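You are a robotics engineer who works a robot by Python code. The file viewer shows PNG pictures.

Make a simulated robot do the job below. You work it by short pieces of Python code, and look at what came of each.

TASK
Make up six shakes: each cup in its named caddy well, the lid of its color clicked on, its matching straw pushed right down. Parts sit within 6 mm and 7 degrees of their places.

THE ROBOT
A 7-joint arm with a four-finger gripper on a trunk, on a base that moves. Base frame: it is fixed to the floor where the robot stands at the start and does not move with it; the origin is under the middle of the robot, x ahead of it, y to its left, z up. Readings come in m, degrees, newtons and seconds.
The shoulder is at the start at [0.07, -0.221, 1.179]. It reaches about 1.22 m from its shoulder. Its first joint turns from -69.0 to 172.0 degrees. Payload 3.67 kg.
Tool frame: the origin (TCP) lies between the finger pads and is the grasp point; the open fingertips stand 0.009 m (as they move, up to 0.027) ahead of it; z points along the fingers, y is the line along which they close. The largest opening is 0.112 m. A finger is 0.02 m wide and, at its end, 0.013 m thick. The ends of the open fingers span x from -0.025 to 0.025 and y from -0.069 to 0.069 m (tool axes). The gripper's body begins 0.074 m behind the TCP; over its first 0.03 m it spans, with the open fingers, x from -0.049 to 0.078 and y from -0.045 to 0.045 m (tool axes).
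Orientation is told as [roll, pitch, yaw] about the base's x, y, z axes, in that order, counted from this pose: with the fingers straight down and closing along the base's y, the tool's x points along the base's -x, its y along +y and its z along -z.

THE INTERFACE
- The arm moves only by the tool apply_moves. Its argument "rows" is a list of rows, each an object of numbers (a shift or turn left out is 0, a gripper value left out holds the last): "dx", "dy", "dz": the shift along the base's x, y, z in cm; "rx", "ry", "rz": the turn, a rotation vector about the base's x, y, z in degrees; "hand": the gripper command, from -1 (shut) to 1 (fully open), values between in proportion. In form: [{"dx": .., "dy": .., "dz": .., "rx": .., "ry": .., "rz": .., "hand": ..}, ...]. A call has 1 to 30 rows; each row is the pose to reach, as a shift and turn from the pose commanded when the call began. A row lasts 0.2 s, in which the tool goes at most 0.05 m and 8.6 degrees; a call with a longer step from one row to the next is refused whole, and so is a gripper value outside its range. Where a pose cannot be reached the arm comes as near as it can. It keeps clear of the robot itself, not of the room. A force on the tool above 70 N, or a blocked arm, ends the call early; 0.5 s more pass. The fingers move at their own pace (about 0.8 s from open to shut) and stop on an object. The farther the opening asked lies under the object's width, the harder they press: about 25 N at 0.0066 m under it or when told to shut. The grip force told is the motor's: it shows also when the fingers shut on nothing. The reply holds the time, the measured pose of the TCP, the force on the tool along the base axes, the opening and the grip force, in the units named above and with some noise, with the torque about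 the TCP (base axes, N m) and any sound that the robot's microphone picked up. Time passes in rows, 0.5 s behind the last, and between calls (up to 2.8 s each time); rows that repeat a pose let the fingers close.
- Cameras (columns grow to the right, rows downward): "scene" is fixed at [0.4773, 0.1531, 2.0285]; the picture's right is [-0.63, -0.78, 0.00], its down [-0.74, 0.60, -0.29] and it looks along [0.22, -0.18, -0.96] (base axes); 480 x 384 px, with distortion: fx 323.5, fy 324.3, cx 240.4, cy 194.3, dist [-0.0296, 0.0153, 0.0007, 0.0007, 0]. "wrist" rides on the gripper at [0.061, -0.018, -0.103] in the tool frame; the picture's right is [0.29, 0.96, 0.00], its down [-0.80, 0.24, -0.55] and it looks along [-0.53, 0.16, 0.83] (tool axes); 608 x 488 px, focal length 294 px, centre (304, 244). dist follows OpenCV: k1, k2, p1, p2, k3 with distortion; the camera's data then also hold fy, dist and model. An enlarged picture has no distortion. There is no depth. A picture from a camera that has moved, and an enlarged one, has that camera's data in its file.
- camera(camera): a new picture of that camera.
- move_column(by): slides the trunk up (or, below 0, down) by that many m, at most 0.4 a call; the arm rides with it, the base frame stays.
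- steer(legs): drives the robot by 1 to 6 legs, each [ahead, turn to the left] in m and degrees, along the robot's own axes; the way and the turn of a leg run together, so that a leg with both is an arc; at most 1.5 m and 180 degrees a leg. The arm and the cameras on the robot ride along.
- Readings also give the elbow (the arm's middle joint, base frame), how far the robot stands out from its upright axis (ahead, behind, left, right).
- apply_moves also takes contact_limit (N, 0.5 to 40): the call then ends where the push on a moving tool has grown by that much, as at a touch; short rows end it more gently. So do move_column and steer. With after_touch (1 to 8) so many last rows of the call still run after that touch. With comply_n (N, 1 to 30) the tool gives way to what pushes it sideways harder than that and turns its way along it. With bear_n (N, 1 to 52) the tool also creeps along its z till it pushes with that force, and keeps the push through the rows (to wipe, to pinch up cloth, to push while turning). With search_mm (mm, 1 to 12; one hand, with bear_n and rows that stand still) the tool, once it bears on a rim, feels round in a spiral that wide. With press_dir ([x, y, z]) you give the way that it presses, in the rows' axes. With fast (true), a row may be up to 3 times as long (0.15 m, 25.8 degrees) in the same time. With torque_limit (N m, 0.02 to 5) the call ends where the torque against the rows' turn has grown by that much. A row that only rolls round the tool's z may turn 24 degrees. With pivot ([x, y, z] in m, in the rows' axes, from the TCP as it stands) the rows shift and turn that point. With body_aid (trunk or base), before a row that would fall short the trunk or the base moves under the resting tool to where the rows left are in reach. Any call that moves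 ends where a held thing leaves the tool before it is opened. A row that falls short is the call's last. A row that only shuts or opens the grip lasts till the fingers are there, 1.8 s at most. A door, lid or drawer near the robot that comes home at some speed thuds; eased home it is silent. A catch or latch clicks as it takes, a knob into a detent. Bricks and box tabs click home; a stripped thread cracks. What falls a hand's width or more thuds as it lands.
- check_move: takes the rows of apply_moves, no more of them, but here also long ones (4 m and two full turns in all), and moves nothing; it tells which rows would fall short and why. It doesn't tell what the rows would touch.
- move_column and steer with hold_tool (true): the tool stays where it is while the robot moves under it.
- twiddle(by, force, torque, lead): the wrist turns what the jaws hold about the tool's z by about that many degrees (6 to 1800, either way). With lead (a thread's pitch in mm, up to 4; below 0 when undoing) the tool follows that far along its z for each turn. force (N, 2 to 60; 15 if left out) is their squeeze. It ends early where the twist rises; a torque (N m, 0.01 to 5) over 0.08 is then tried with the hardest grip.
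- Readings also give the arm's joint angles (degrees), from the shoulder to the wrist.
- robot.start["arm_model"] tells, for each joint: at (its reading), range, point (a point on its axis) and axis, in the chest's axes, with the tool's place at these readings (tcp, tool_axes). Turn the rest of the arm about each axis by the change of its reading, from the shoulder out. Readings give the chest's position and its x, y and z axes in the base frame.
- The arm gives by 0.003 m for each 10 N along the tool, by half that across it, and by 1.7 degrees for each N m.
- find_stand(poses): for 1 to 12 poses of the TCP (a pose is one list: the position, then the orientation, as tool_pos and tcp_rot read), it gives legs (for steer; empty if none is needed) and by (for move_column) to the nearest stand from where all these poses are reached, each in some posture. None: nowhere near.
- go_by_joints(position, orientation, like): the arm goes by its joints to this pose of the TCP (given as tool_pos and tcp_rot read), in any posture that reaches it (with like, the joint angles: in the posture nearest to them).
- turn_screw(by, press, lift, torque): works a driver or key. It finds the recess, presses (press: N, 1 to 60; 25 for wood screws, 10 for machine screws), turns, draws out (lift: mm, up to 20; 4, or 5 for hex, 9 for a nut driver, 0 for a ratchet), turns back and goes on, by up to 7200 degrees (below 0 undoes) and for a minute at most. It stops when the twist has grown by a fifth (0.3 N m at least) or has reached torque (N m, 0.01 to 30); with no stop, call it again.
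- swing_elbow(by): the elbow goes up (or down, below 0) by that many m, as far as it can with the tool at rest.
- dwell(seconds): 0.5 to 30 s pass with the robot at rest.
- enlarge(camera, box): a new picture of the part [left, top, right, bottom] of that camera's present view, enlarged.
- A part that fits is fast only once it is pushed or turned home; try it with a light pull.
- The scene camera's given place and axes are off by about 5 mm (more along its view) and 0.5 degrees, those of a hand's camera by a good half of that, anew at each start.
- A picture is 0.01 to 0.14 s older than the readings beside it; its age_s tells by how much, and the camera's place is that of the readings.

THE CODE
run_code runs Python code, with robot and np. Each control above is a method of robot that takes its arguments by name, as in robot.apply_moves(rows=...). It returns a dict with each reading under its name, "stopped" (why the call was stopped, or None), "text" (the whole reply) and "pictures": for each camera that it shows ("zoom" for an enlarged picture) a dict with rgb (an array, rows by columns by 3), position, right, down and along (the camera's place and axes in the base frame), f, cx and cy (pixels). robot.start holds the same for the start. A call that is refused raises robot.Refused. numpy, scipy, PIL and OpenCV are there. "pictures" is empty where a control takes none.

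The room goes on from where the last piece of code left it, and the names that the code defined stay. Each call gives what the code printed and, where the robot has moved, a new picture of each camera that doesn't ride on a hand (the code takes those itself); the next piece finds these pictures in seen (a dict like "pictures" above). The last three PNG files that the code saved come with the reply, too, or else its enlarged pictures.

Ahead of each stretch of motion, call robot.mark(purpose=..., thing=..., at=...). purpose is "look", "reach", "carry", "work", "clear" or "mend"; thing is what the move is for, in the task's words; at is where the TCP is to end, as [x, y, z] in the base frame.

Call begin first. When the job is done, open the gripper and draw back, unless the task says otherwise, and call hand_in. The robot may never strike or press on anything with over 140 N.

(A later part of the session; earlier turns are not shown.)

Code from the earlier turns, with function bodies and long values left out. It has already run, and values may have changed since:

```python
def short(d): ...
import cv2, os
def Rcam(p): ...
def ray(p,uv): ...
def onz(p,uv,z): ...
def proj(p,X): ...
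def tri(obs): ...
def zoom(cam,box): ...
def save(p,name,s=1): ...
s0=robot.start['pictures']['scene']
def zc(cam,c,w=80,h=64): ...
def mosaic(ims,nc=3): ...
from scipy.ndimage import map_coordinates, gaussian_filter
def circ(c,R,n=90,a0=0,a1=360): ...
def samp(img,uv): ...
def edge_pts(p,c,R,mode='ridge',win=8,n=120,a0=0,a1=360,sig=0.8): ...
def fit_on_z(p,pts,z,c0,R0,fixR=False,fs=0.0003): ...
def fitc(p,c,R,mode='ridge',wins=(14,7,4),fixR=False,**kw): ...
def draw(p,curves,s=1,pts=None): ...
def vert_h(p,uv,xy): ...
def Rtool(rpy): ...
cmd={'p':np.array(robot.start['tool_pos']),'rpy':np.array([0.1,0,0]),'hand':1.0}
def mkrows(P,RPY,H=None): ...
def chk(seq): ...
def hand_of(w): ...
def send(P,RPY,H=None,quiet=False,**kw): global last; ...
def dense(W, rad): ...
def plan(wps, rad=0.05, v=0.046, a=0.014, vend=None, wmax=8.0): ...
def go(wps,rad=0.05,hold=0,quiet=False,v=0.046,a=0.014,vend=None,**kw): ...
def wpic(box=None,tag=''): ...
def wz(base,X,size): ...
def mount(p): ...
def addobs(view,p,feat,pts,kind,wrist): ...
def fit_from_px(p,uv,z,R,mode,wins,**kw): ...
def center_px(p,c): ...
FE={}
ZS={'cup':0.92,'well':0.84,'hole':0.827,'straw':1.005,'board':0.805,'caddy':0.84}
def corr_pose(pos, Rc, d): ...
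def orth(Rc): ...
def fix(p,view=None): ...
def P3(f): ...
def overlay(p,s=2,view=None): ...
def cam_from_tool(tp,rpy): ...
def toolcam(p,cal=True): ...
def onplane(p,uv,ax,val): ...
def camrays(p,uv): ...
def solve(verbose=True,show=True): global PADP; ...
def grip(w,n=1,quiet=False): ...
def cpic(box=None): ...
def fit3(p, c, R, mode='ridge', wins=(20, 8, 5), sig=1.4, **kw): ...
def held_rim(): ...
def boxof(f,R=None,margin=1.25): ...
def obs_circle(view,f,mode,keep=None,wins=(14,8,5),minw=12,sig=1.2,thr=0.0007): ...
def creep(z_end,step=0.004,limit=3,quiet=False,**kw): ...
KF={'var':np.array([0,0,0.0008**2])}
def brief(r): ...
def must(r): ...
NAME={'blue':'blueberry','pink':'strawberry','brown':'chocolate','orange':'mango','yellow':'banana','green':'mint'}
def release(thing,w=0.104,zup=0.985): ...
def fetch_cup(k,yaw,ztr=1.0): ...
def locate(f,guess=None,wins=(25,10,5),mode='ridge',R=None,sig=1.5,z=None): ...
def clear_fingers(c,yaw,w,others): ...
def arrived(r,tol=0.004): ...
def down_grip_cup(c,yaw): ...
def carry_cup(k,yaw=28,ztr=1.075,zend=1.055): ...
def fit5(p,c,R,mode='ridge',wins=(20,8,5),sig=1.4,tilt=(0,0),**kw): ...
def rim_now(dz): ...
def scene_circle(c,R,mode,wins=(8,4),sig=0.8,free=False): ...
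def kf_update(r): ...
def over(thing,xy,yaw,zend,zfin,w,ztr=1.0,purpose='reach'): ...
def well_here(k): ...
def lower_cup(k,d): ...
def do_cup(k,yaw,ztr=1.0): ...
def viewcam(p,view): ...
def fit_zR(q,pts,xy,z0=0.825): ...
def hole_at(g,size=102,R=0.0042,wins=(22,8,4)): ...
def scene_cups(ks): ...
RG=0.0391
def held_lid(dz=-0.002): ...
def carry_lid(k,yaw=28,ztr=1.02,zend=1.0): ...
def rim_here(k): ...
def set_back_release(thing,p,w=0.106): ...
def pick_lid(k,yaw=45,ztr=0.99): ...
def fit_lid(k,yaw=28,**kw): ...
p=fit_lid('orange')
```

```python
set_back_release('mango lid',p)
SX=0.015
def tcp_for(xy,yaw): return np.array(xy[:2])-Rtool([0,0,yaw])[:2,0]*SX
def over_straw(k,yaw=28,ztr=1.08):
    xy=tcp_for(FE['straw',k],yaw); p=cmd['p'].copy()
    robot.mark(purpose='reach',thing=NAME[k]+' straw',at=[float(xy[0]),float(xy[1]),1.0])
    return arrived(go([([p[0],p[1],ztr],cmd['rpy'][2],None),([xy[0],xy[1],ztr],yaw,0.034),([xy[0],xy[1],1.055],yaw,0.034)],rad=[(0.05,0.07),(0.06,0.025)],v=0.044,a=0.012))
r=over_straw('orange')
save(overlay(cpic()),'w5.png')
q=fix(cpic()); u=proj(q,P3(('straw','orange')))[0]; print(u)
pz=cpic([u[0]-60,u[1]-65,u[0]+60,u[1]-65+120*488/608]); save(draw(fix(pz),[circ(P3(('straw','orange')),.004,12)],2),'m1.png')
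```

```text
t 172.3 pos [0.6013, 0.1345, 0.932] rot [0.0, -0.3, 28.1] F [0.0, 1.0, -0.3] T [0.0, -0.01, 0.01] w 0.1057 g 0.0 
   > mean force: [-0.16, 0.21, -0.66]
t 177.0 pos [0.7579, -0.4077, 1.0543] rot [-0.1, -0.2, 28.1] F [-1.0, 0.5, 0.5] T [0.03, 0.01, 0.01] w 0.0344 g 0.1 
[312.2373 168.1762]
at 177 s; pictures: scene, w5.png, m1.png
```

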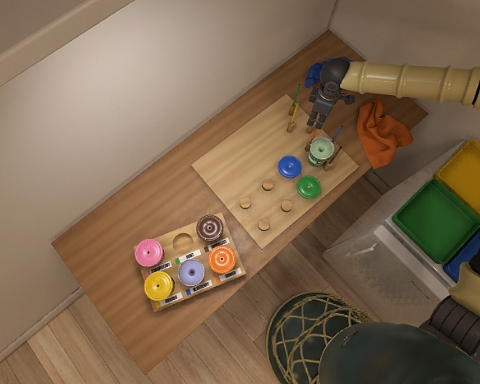

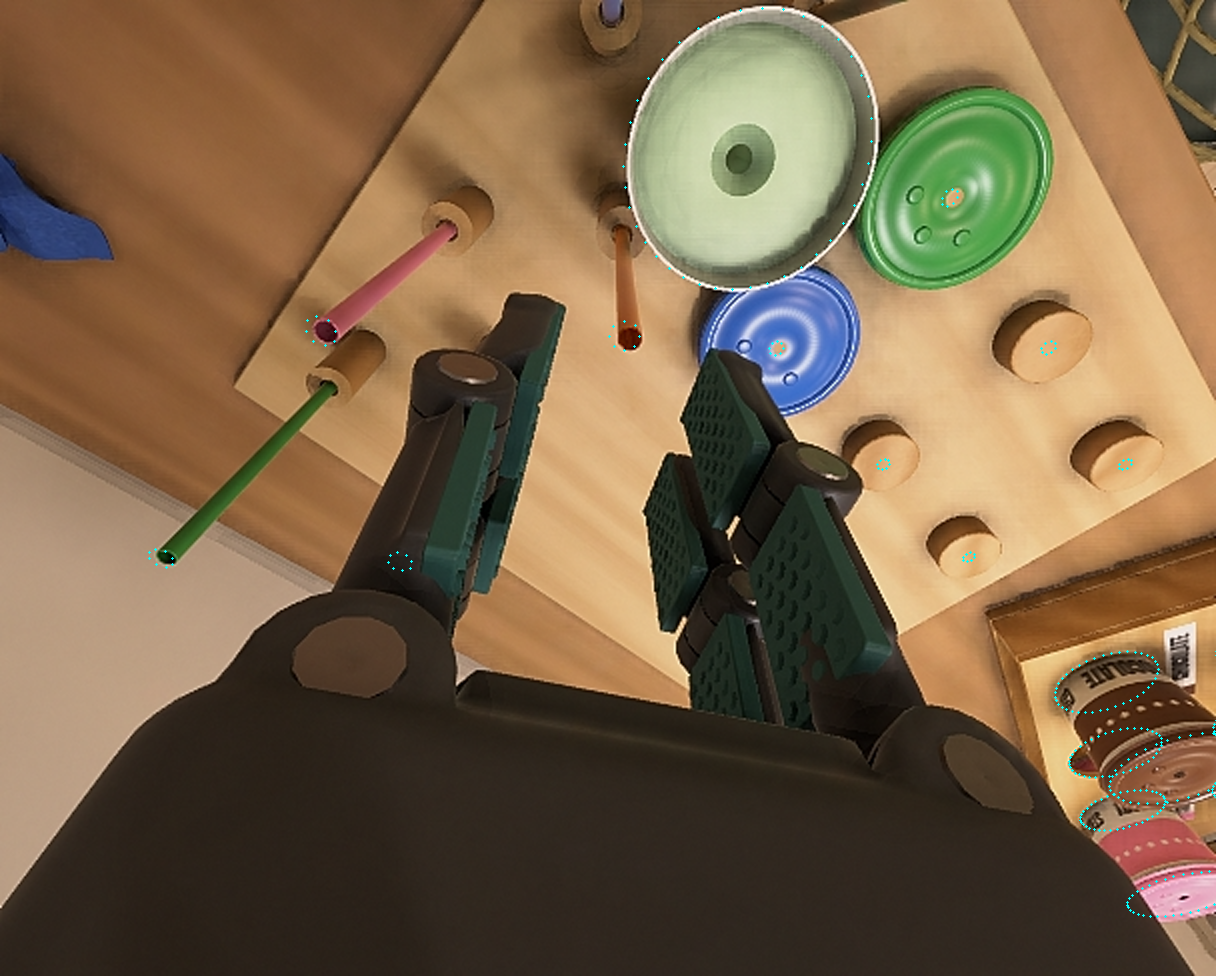

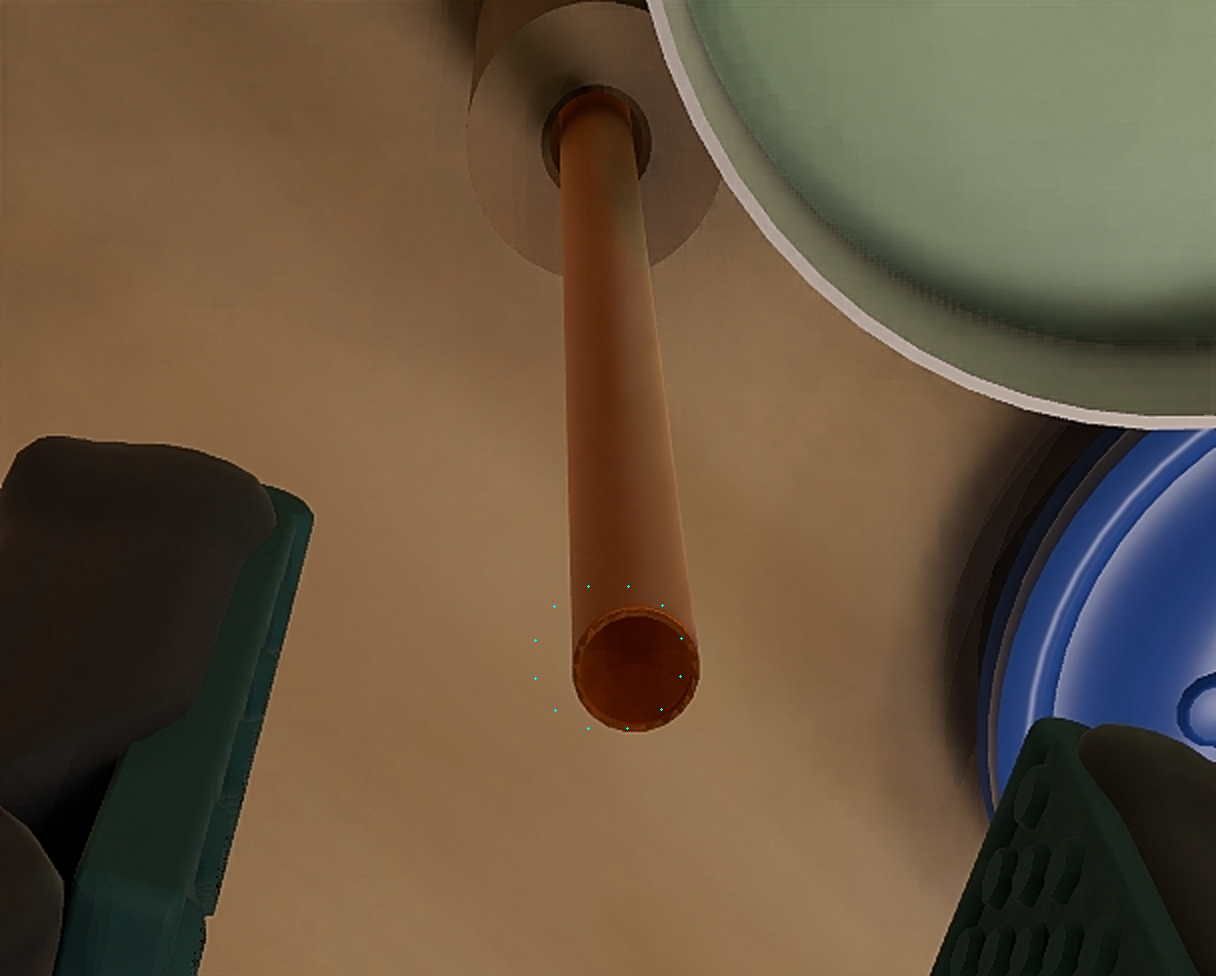

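```python
ZS['straw']=1.008
def straw_top(k):
    g=P3(('straw',k)); u=proj(fix(cpic()),g)[0]
    p=fix(cpic([u[0]-51,u[1]-41,u[0]+51,u[1]+41])); a=cmd['rpy'][2]+16; c=g.copy(); R=0.0034
    # dark bore gives the start
    im=cv2.GaussianBlur(p['rgb'].astype(np.float32),(0,0),1.2); best=(-1,None)
    gx=cv2.Sobel(im,cv2.CV_32F,1,0); gy=cv2.Sobel(im,cv2.CV_32F,0,1); G=np.sqrt((gx**2+gy**2).sum(-1)); G=np.minimum(G,60)
    for dx in np.arange(-.004,.0041,.0002):
        for dy in np.arange(-.004,.0041,.0002):
            s=samp(G,proj(p,circ(g+[dx,dy,0],R,36))-.5).mean()
            if s>best[0]: best=(s,g+[dx,dy,0])
    c=best[1]
    for w in (6,4): 
        pts,_=edge_pts(p,c,R,'edge',w,n=50,a0=a-100,a1=a+100,sig=1.0); c,R,e=fit_on_z(p,pts,c[2],c,R,False,fs=0.0001)
    print('straw',k,c,'shift',((c-g)*1000).round(2),'R',round(R,5),'res',np.median(e).round(5),'score',round(best[0],1))
    return c,R,draw(p,[circ(c,R,24)])
c,Rs,im=straw_top('orange'); save(im,'m1.png')
assert np.linalg.norm(c-P3(('straw','orange')))<0.003 and abs(Rs-0.0034)<0.0004
xy=tcp_for(c,28)
r=arrived(go([([xy[0],xy[1],1.0],28,0.024)],v=0.022,a=0.007)); assert abs(r['wrist_force'][2])<3
r=must(send([cmd['p']]*2,[cmd['rpy']]*2,[hand_of(0.002)]*2))
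save(cpic(),'w5.png',2); save(cpic([230,110,400,110+170*488/608+20]),'m2.png',2)
```

```text
straw orange [ 0.7429 -0.4132  1.008 ] shift [-0.76  1.28  0.  ] R 0.00336 res 2e-05 score 56.3
t 178.8 pos [0.7553, -0.4059, 1.001] rot [0.0, -0.1, 28.1] F [-0.1, -0.1, -0.8] T [-0.03, -0.02, 0.03] w 0.0236 g 0.0 
t 179.6 pos [0.7559, -0.406, 0.9999] rot [0.0, -0.1, 28.1] F [-1.3, 0.0, 0.5] T [0.0, 0.0, -0.02] w 0.007 g 24.6 
   > mean force: [-0.07, 0.12, 0.08]
at 180 s; pictures: scene, m1.png, w5.png, m2.png
```

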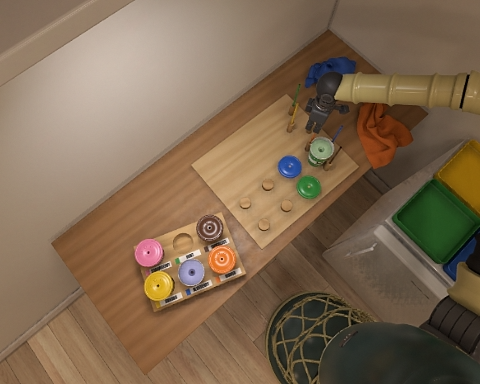

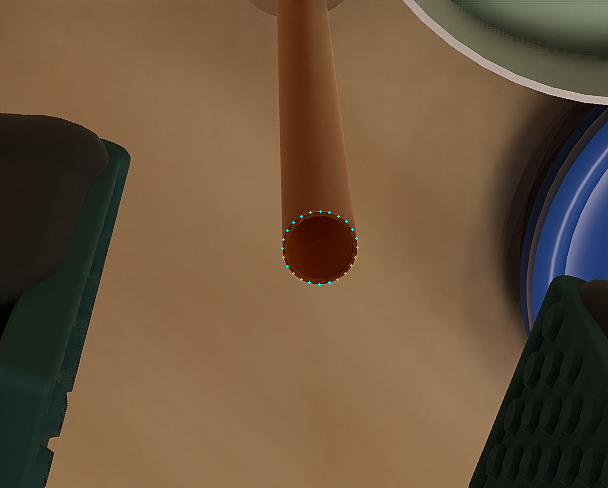

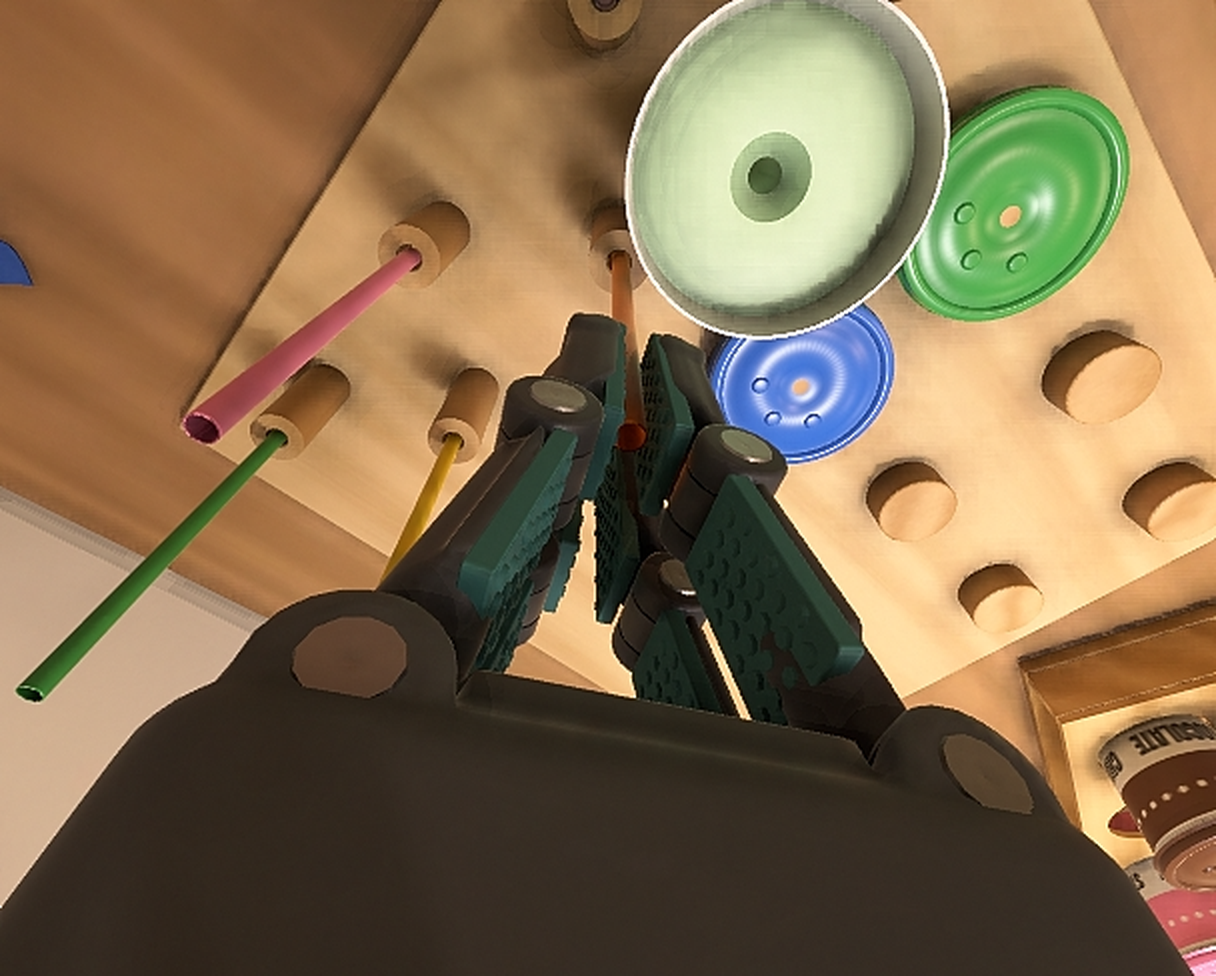

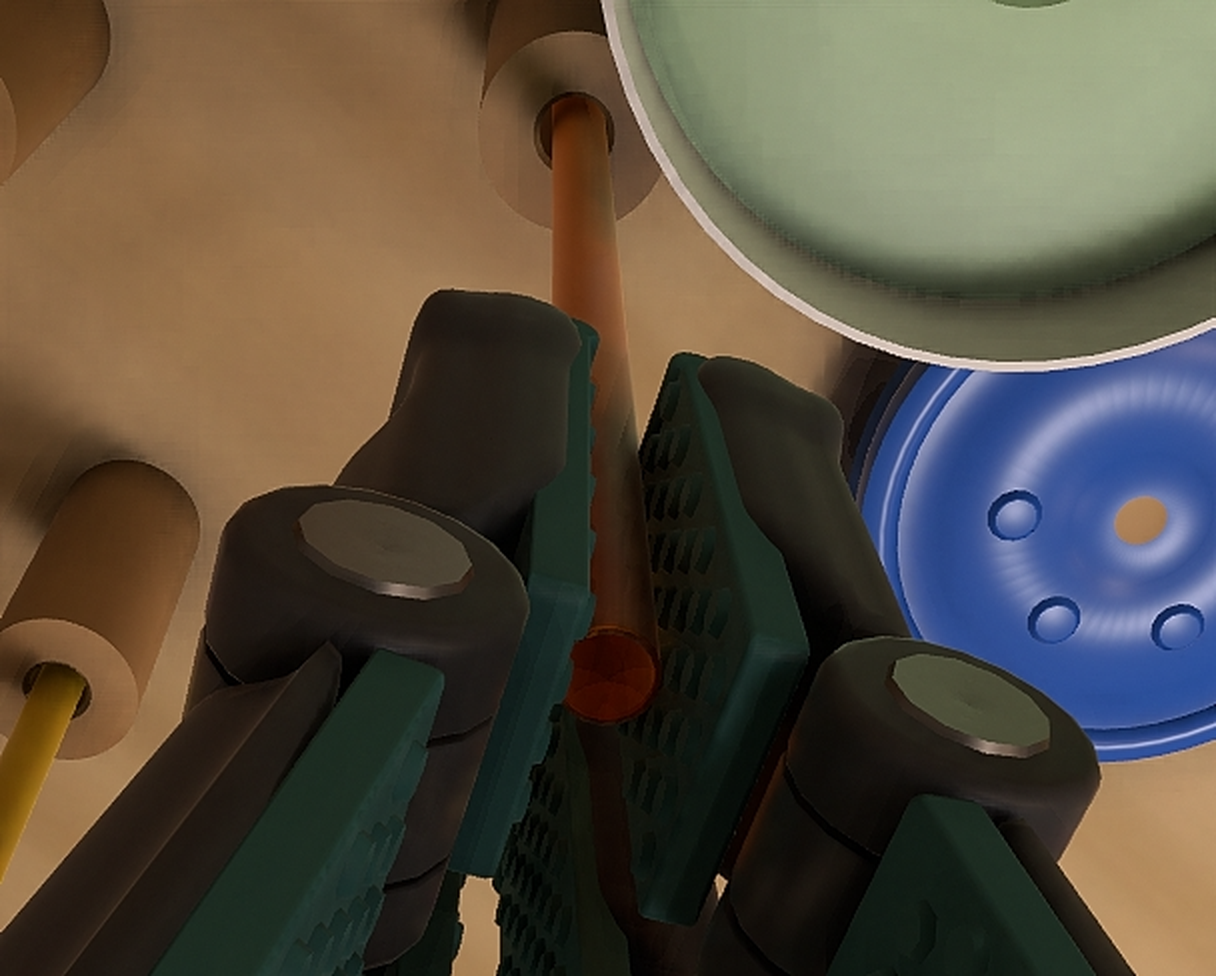

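```python
ZS['lhole']=0.9315
def scene_hole(k):
    g=np.r_[FE['pcup',k],ZS['lhole']]; q=fix(zc('scene',proj(fix(s0),g)[0]))
    c,R,pts,e=fitc(q,g,0.0042,'edge',(5,3,2),n=40); FE['lhole',k]=c[:2].copy(); print('lid hole',k,c,round(R,4),np.median(e).round(5)); return c
for k in ('orange','brown','pink','yellow'): scene_hole(k)
def carry_straw(k,yaw=28,ztr=1.175,zend=1.145):
    p=cmd['p'].copy(); xy=tcp_for(FE['lhole',k],yaw)
    robot.mark(purpose='carry',thing=NAME[k]+' straw',at=[float(xy[0]),float(xy[1]),1.01])
    return arrived(go([([p[0],p[1],ztr],cmd['rpy'][2],None),([xy[0],xy[1],ztr],yaw,None),([xy[0],xy[1],zend],yaw,None)],rad=[(0.035,0.05),(0.06,0.025)],v=0.042,a=0.008))
r=carry_straw('orange')
save(overlay(cpic()),'w5.png'); pz=cpic([255,75,357,157]); save(pz,'m1.png',2); save(cpic([260,150,362,232]),'m2.png',2)
```

```text
lid hole orange [0.6014 0.1331 0.9315] 0.0041 1e-05
lid hole brown [0.7104 0.101  0.9315] 0.004 1e-05
lid hole pink [0.7724 0.3113 0.9315] 0.0041 0.0
lid hole yellow [0.664  0.3471 0.9315] 0.0041 1e-05
t 184.6 pos [0.6145, 0.1401, 1.1444] rot [0.0, -0.1, 28.1] F [-0.2, 0.4, -1.0] T [0.0, -0.01, 0.01] w 0.007 g 24.6
at 185 s; pictures: scene, w5.png, m1.png, m2.png
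```

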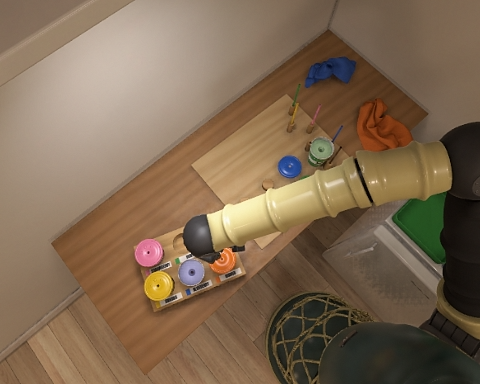

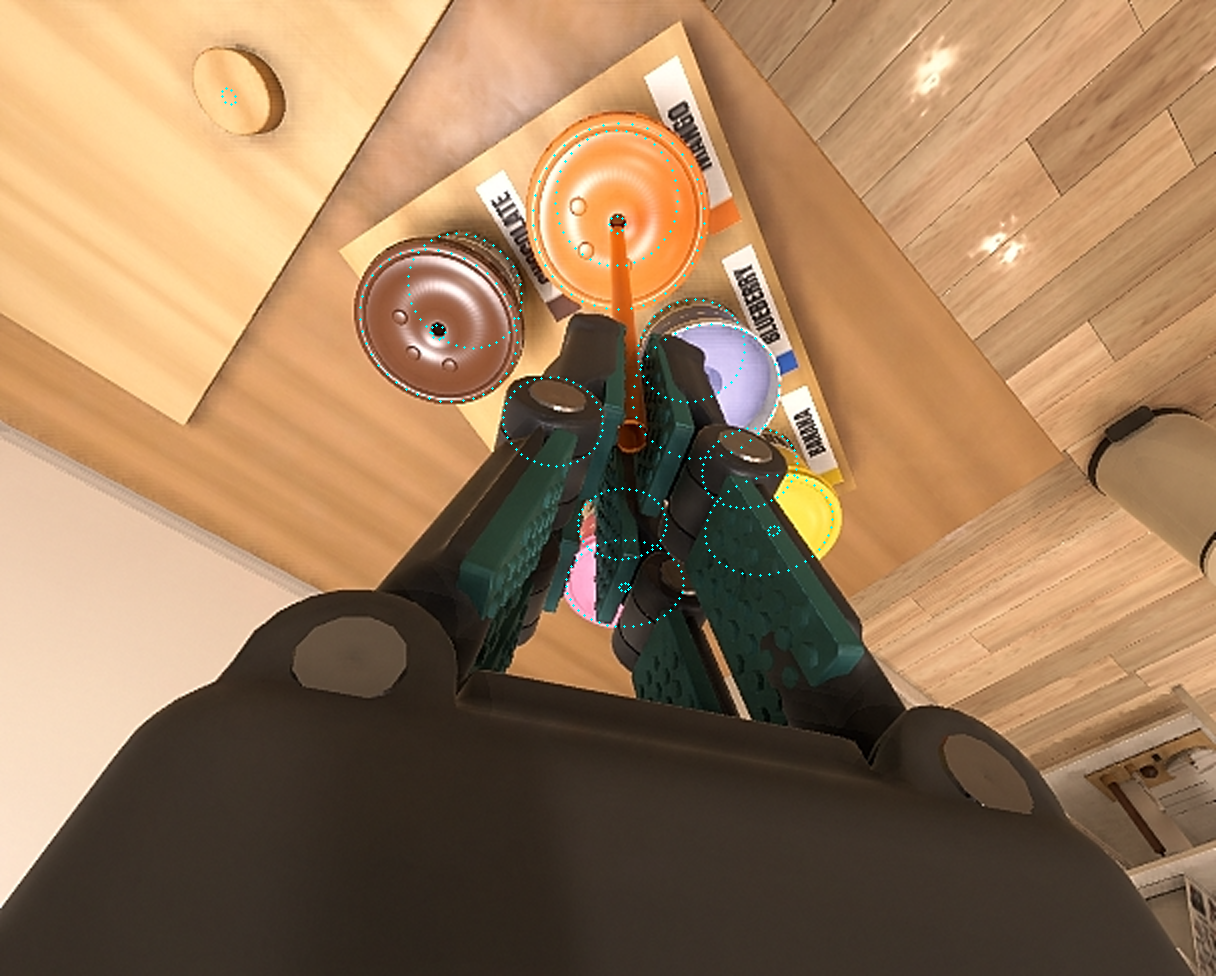

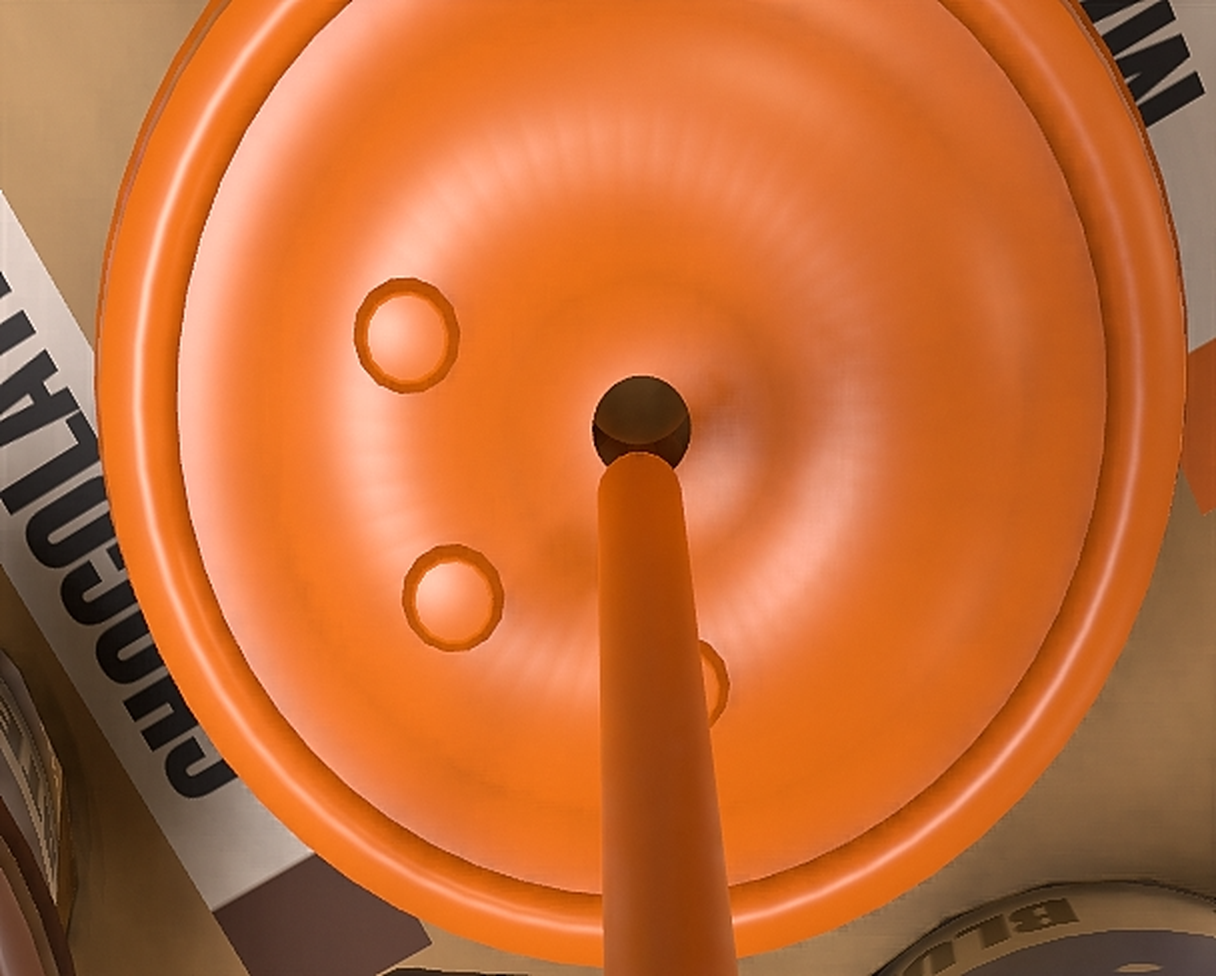

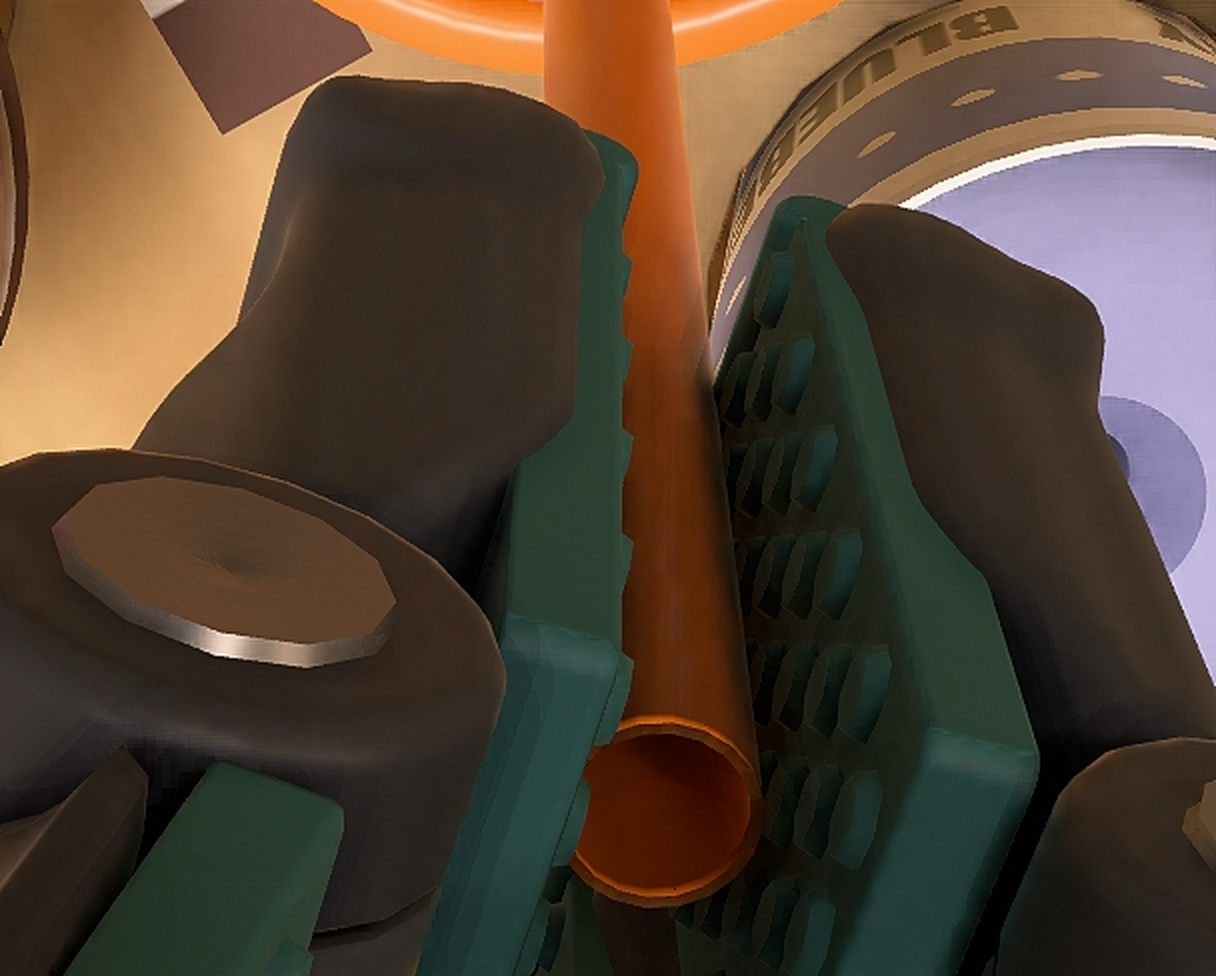

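```python
RST=0.00336
def tip_and_hole(k,Ltip=0.191):
    Rt=Rtool(cmd['rpy']); g=cmd['p']+Rt@[SX,0,Ltip]; top=cmd['p']+Rt@[SX,0,-0.008]
    p=fix(cpic([257,72,359,154])); cam=np.array(p['position']); a=np.degrees(np.arctan2(*(cam-g)[1::-1]))
    im=cv2.GaussianBlur(p['rgb'].astype(np.float32),(0,0),0.9)
    gx=cv2.Sobel(im,cv2.CV_32F,1,0); gy=cv2.Sobel(im,cv2.CV_32F,0,1); G=np.sqrt((gx**2+gy**2).sum(-1)); G=np.sqrt(np.minimum(G,150))
    side=np.array([-np.sin(np.radians(a)),np.cos(np.radians(a)),0])
    def outline(c,R=RST):
        ax=(top-c)/np.linalg.norm(top-c); s=np.linspace(0.003,0.06,20)[:,None]
        return np.vstack([circ(c,R,40,a-88,a+92),c+side*R+ax*s,c-side*R+ax*s])
    def score(v): return samp(G,proj(p,outline(g+[v[0],v[1],0]))-.5).mean()
    grid=[(dx,dy) for dx in np.arange(-.005,.0051,.00012) for dy in np.arange(-.005,.0051,.00012)]
    v=max(grid,key=score)
    from scipy.optimize import minimize
    v=minimize(lambda u:-score(u*1e-3),np.array(v)*1e3,method='Nelder-Mead',options=dict(initial_simplex=np.array(v)*1e3+np.array([[0,0],[.08,0],[0,.08]]),xatol=.005)).x*1e-3
    tip=g+[v[0],v[1],0]
    h0=P3(('lhole',k)); h=h0.copy(); R=0.00415
    sc=lambda d:samp(G,proj(p,circ(h0+[d[0],d[1],0],R,40,a-120,a+120))-.5).mean()
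    d=max([(dx,dy) for dx in np.arange(-.003,.0031,.00012) for dy in np.arange(-.003,.0031,.00012)],key=sc); h=h0+[d[0],d[1],0]
    pts,_=edge_pts(p,h,R,'edge',2,n=50,a0=a-115,a1=a+115,sig=0.9); h,Rh,e=fit_on_z(p,pts,h[2],h,R,False,fs=0.0001)
    print('tip in tool (mm)',(Rt.T@(tip-cmd['p'])*1000).round(2),'score',round(score(v),1),'| hole shift',((h-h0)*1000).round(2),'R',round(Rh,5),'| hole-tip',((h-tip)*1000).round(2))
    return tip,h,draw(p,[outline(tip),circ(h,Rh,24)],2),p
tip,h,im,pp=tip_and_hole('orange'); save(im,'m1.png')
# straw width at the tip gives its depth
side=np.array([-np.sin(np.radians(28+180+21)),np.cos(np.radians(28+180+21)),0])
for s in (0.004,0.02,0.04):
    t=np.arange(-0.006,0.006,0.00002); V=samp(gaussian_filter(pp['rgb'].astype(float),(1,1,0)),proj(pp,tip+[0,0,s]+np.outer(t,side))-.5); g=np.linalg.norm(V[6:]-V[:-6],axis=1); tt=t[3:-3]
    print(s,tt[tt<-0.002][g[tt<-0.002].argmax()],tt[tt>0.002][g[tt>0.002].argmax()])
print(fit5(fix(cpic([245,45,375,160])),h,RG,'edge',wins=(4,3),sig=1.0))
```

```text
tip in tool (mm) [ 14.77  -0.1  191.  ] score 11.6 | hole shift [-1.03 -0.64  0.  ] R 0.00415 | hole-tip [ -1.27  -0.64 -22.36]
0.004 -0.0033999999999999933 0.0033200000000000243
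0.02 -0.003359999999999993 0.0030800000000000237
0.04 -0.003319999999999993 0.003280000000000024
(array([0.6004, 0.1324, 0.9315]), array([0.0015, 0.142 ]), np.float64(7.995657955294638e-06))
at 185 s; pictures: m1.png
```

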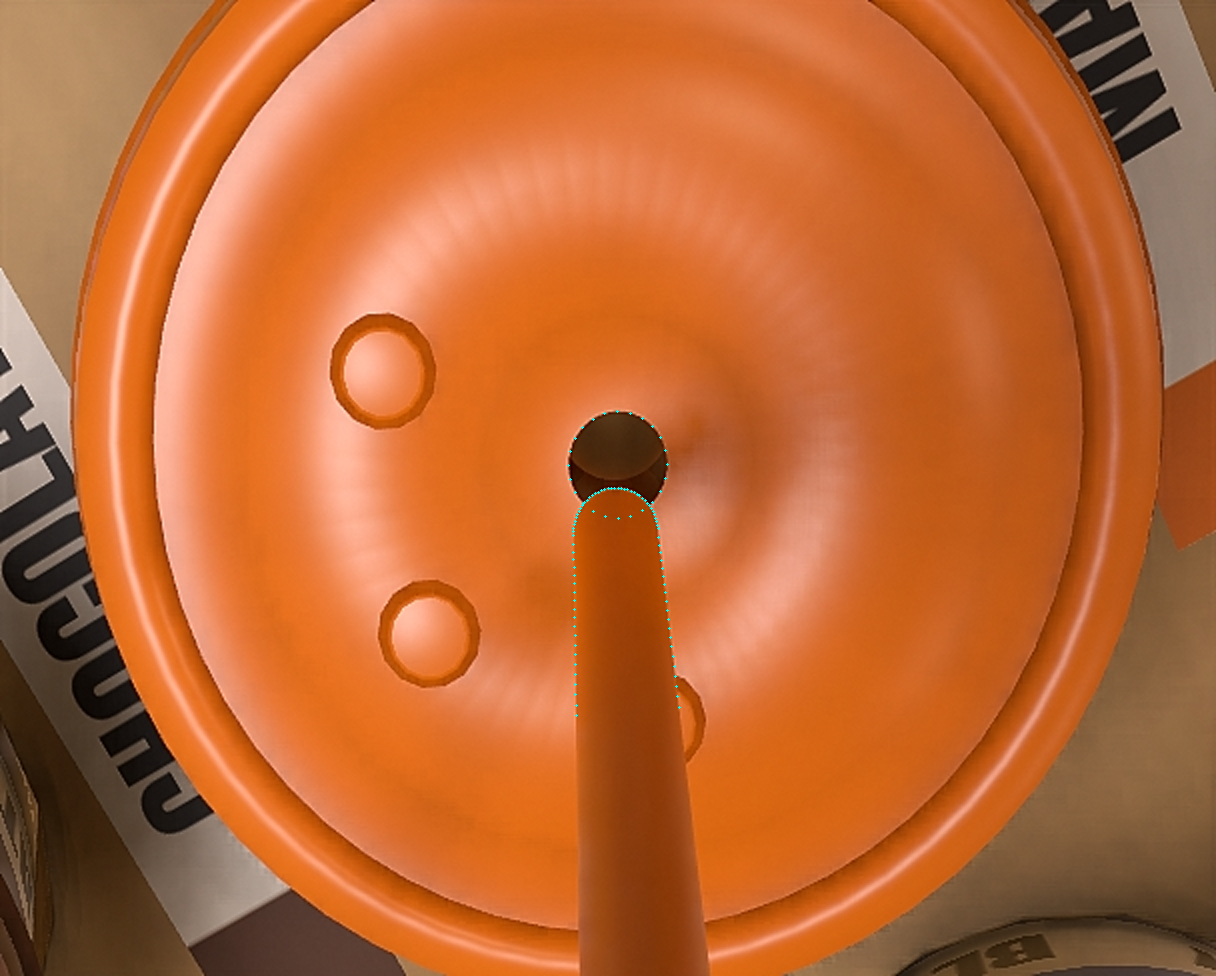

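```python
xy=cmd['p'][:2]+(h-tip)[:2]
robot.mark(purpose='work',thing='mango straw',at=[float(xy[0]),float(xy[1]),1.009])
r=arrived(go([([xy[0],xy[1],1.136],28,None),([xy[0],xy[1],1.128],28,None)],rad=0.004,v=0.012,a=0.006))
tip,h,im,pp=tip_and_hole('orange'); save(im,'m1.png')
```

```text
t 185.7 pos [0.6131, 0.14, 1.1273] rot [0.0, -0.1, 28.1] F [0.2, 0.0, 0.3] T [0.0, 0.01, 0.03] w 0.007 g 24.6 
tip in tool (mm) [ 14.84  -0.1  191.  ] score 11.3 | hole shift [-1.18  0.33  0.  ] R 0.00419 | hole-tip [-0.07  1.   -5.37]
at 186 s; pictures: scene, m1.png
```

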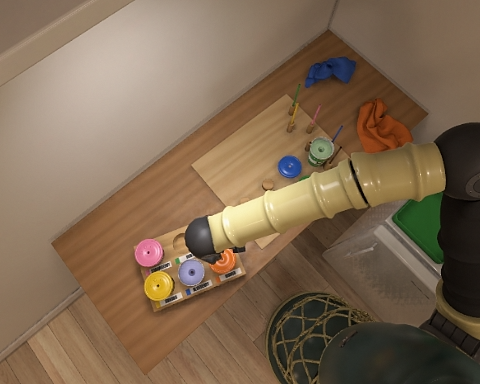

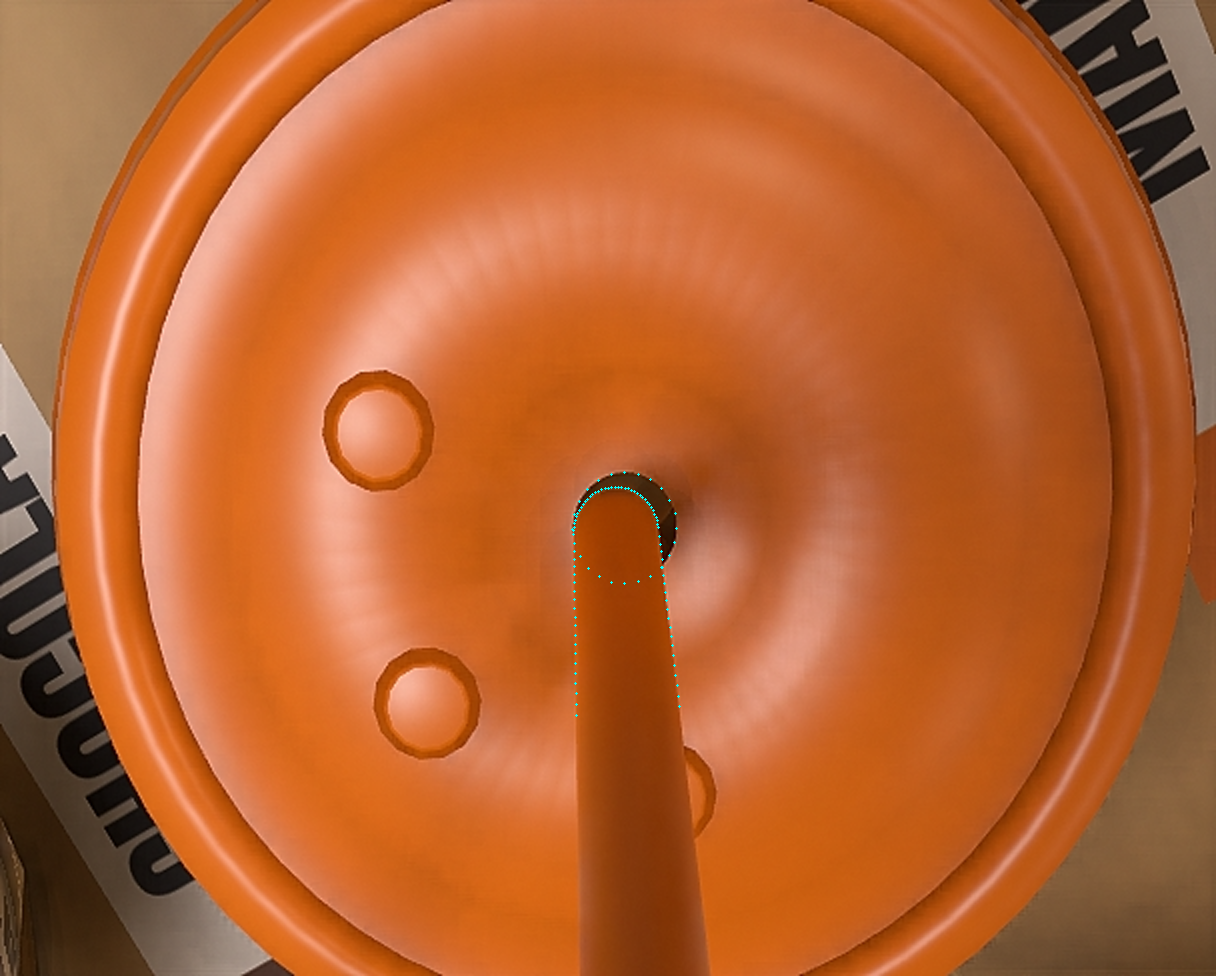

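```python
xy=cmd['p'][:2]+0.85*(h-tip)[:2]
P=[[*xy,z] for z in (1.1265,1.125,1.123,1.120,1.116,1.112)]
r=send(P,[[0,0,28]]*len(P),contact_limit=3)
save(cpic([257,72,359,154]),'m1.png',2)
```

```text
t 187.4 pos [0.6131, 0.1421, 1.1129] rot [0.0, -0.1, 28.1] F [0.4, 0.5, -0.2] T [-0.02, 0.0, 0.01] w 0.007 g 24.0
at 187 s; pictures: scene, m1.png
```

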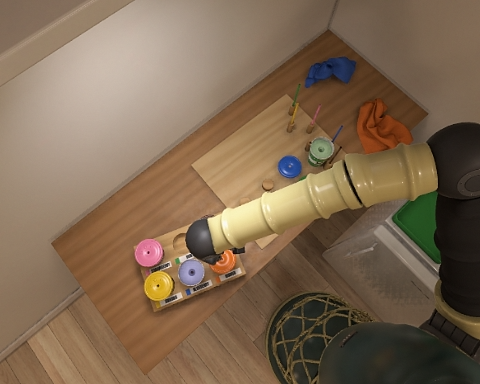

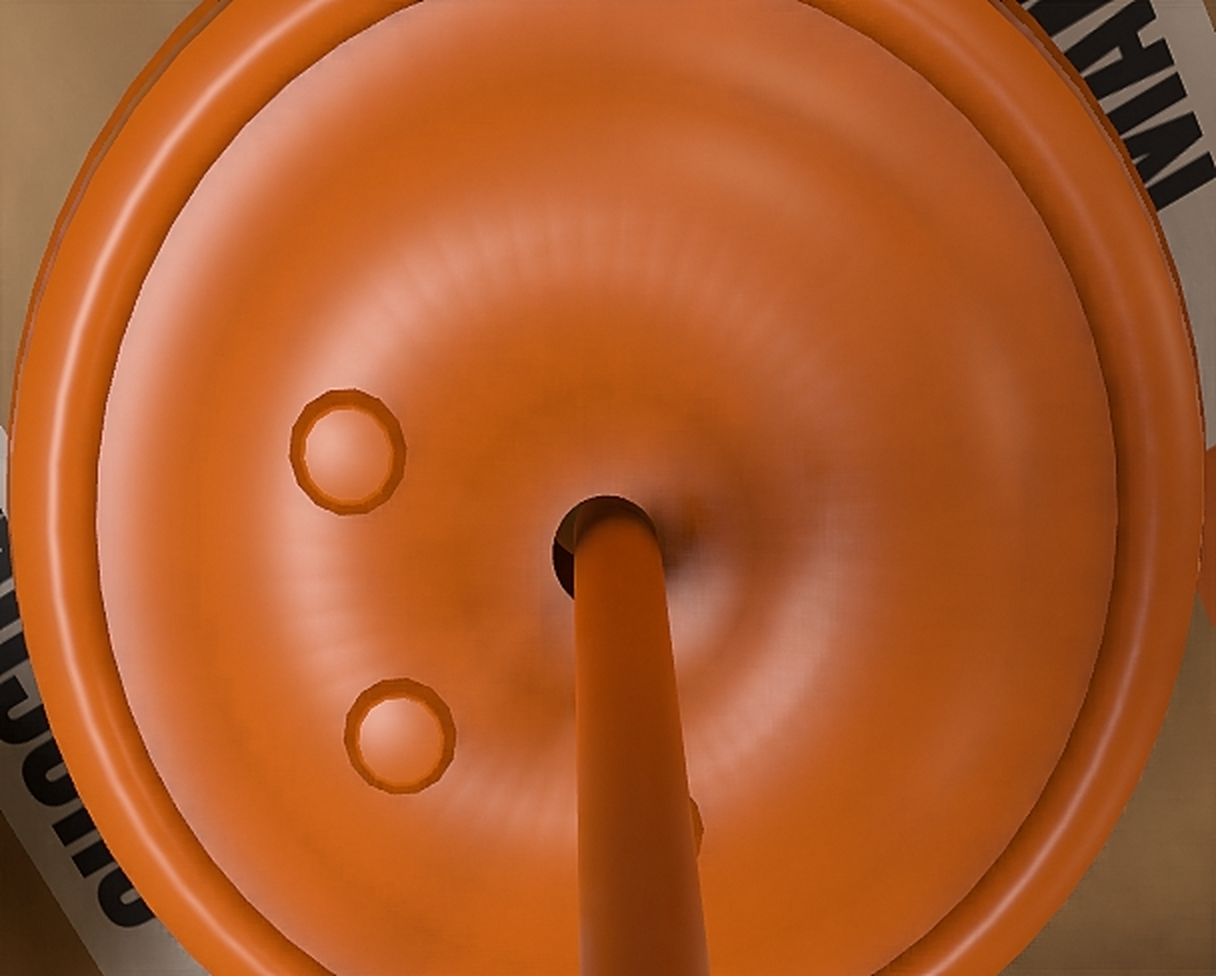

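```python
xy=cmd['p'][:2]+[0.0002,-0.0007]
P=[[*xy,z] for z in np.arange(1.107,0.9985,-0.005)]
r=send(P,[[0,0,28]]*len(P),contact_limit=7)
if r['stopped']: cmd['p'][:2]=xy; cmd['rpy']=np.array([0,0,28.]); KF['var'][2]=0.0008**2
save(cpic(),'w5.png',2); save(cpic([260,150,362,232]),'m2.png',1.5)
```

```text
t 192.4 pos [0.6137, 0.1396, 1.0123] rot [0.0, -0.2, 28.1] F [1.0, -0.5, 1.0] T [0.02, -0.05, 0.0] w 0.007 g 24.4 STOP
   > stopped in row 22: the force on the tool changed by as much as was asked; the commanded pose now lies on the row's line, as far along as the tool got
at 192 s; pictures: scene, w5.png, m2.png
```

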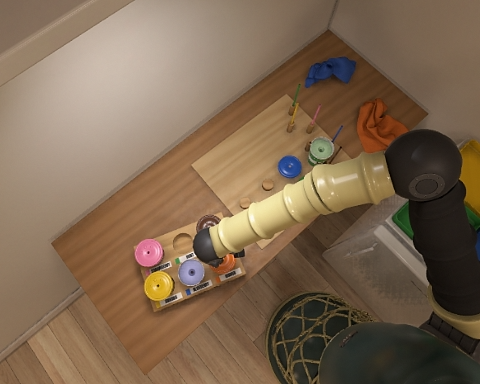

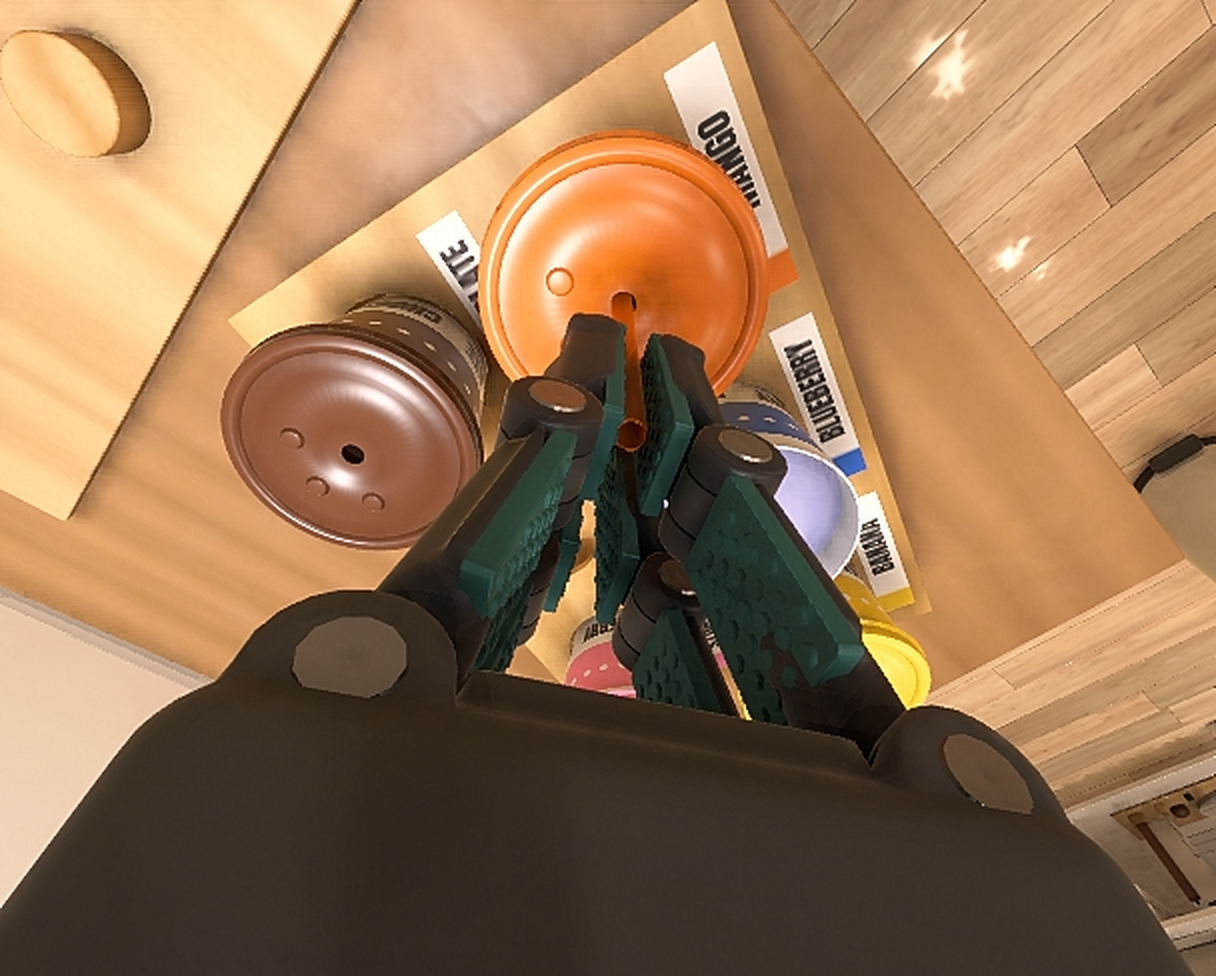

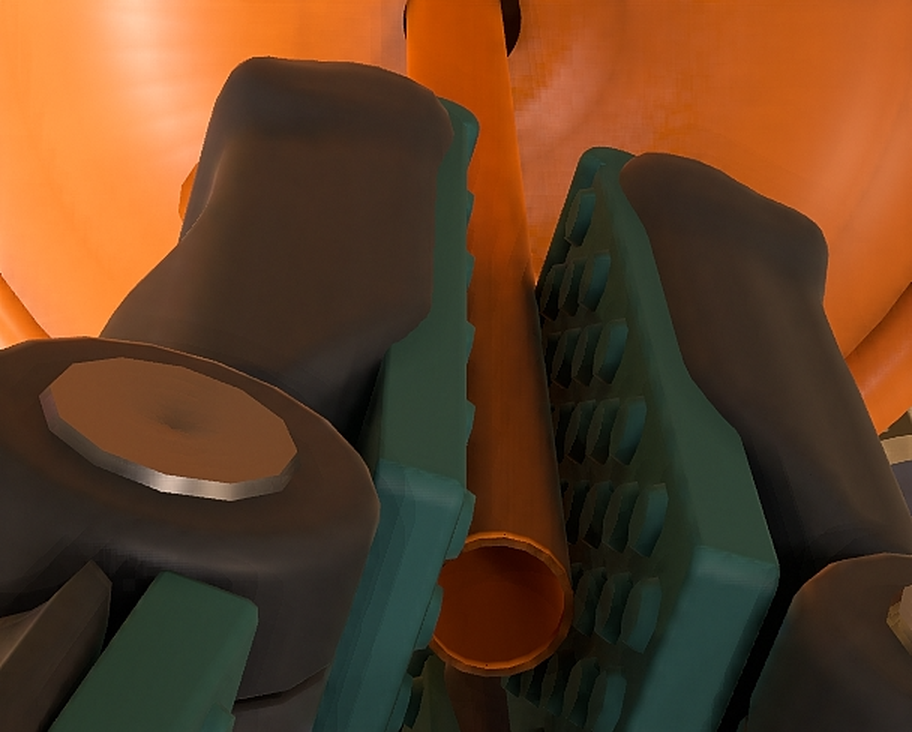

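```python
def top_in_tool():
    p=toolcam(cpic([260,150,362,232])); g=np.array([SX,0,-0.008])
    im=cv2.GaussianBlur(p['rgb'].astype(np.float32),(0,0),1.2)
    gx=cv2.Sobel(im,cv2.CV_32F,1,0); gy=cv2.Sobel(im,cv2.CV_32F,0,1); G=np.sqrt(np.minimum(np.sqrt((gx**2+gy**2).sum(-1)),150))
    sc=lambda v:sum(samp(G,proj(p,circ(g+[v[0],0,v[1]]+[0,v[2],0],R,30,-30,190))-.5).mean() for R in (RST,RST-0.0004))
    v=max([(0,dz,dy) for dz in np.arange(-.012,.006,.0002) for dy in np.arange(-.0008,.0009,.0001)],key=sc)
    return g+[v[0],v[2],v[1]]
t0=top_in_tool()
p=cmd['p'].copy()
r=send([p+[0,0,-0.002],p+[0,0,-0.004],p+[0,0,-0.006],p+[0,0,-0.006],p+[0,0,-0.006]],[[0,0,28]]*5)
print(t0,top_in_tool())
g=P3(('lhole','brown')); print(fit5(fix(cpic([105,150,255,280])),g+[0,0,-0.005],RG,'edge',wins=(8,4,3),sig=1.0))
```

```text
t 193.4 pos [0.6137, 0.1411, 1.0109] rot [0.0, 0.1, 28.2] F [0.0, -0.3, 14.5] T [-0.14, 0.17, -0.03] w 0.007 g 24.9 
   > mean force: [0.07, 0.18, 14.73]
[ 0.015   0.     -0.0084] [ 0.015   0.0001 -0.0082]
(array([0.7095, 0.1011, 0.9263]), array([-0.0337,  0.0198]), np.float64(2.2407373281439075e-05))
at 193 s; pictures: scene, 391_zoom.png, 393_zoom.png, 394_zoom.png
```

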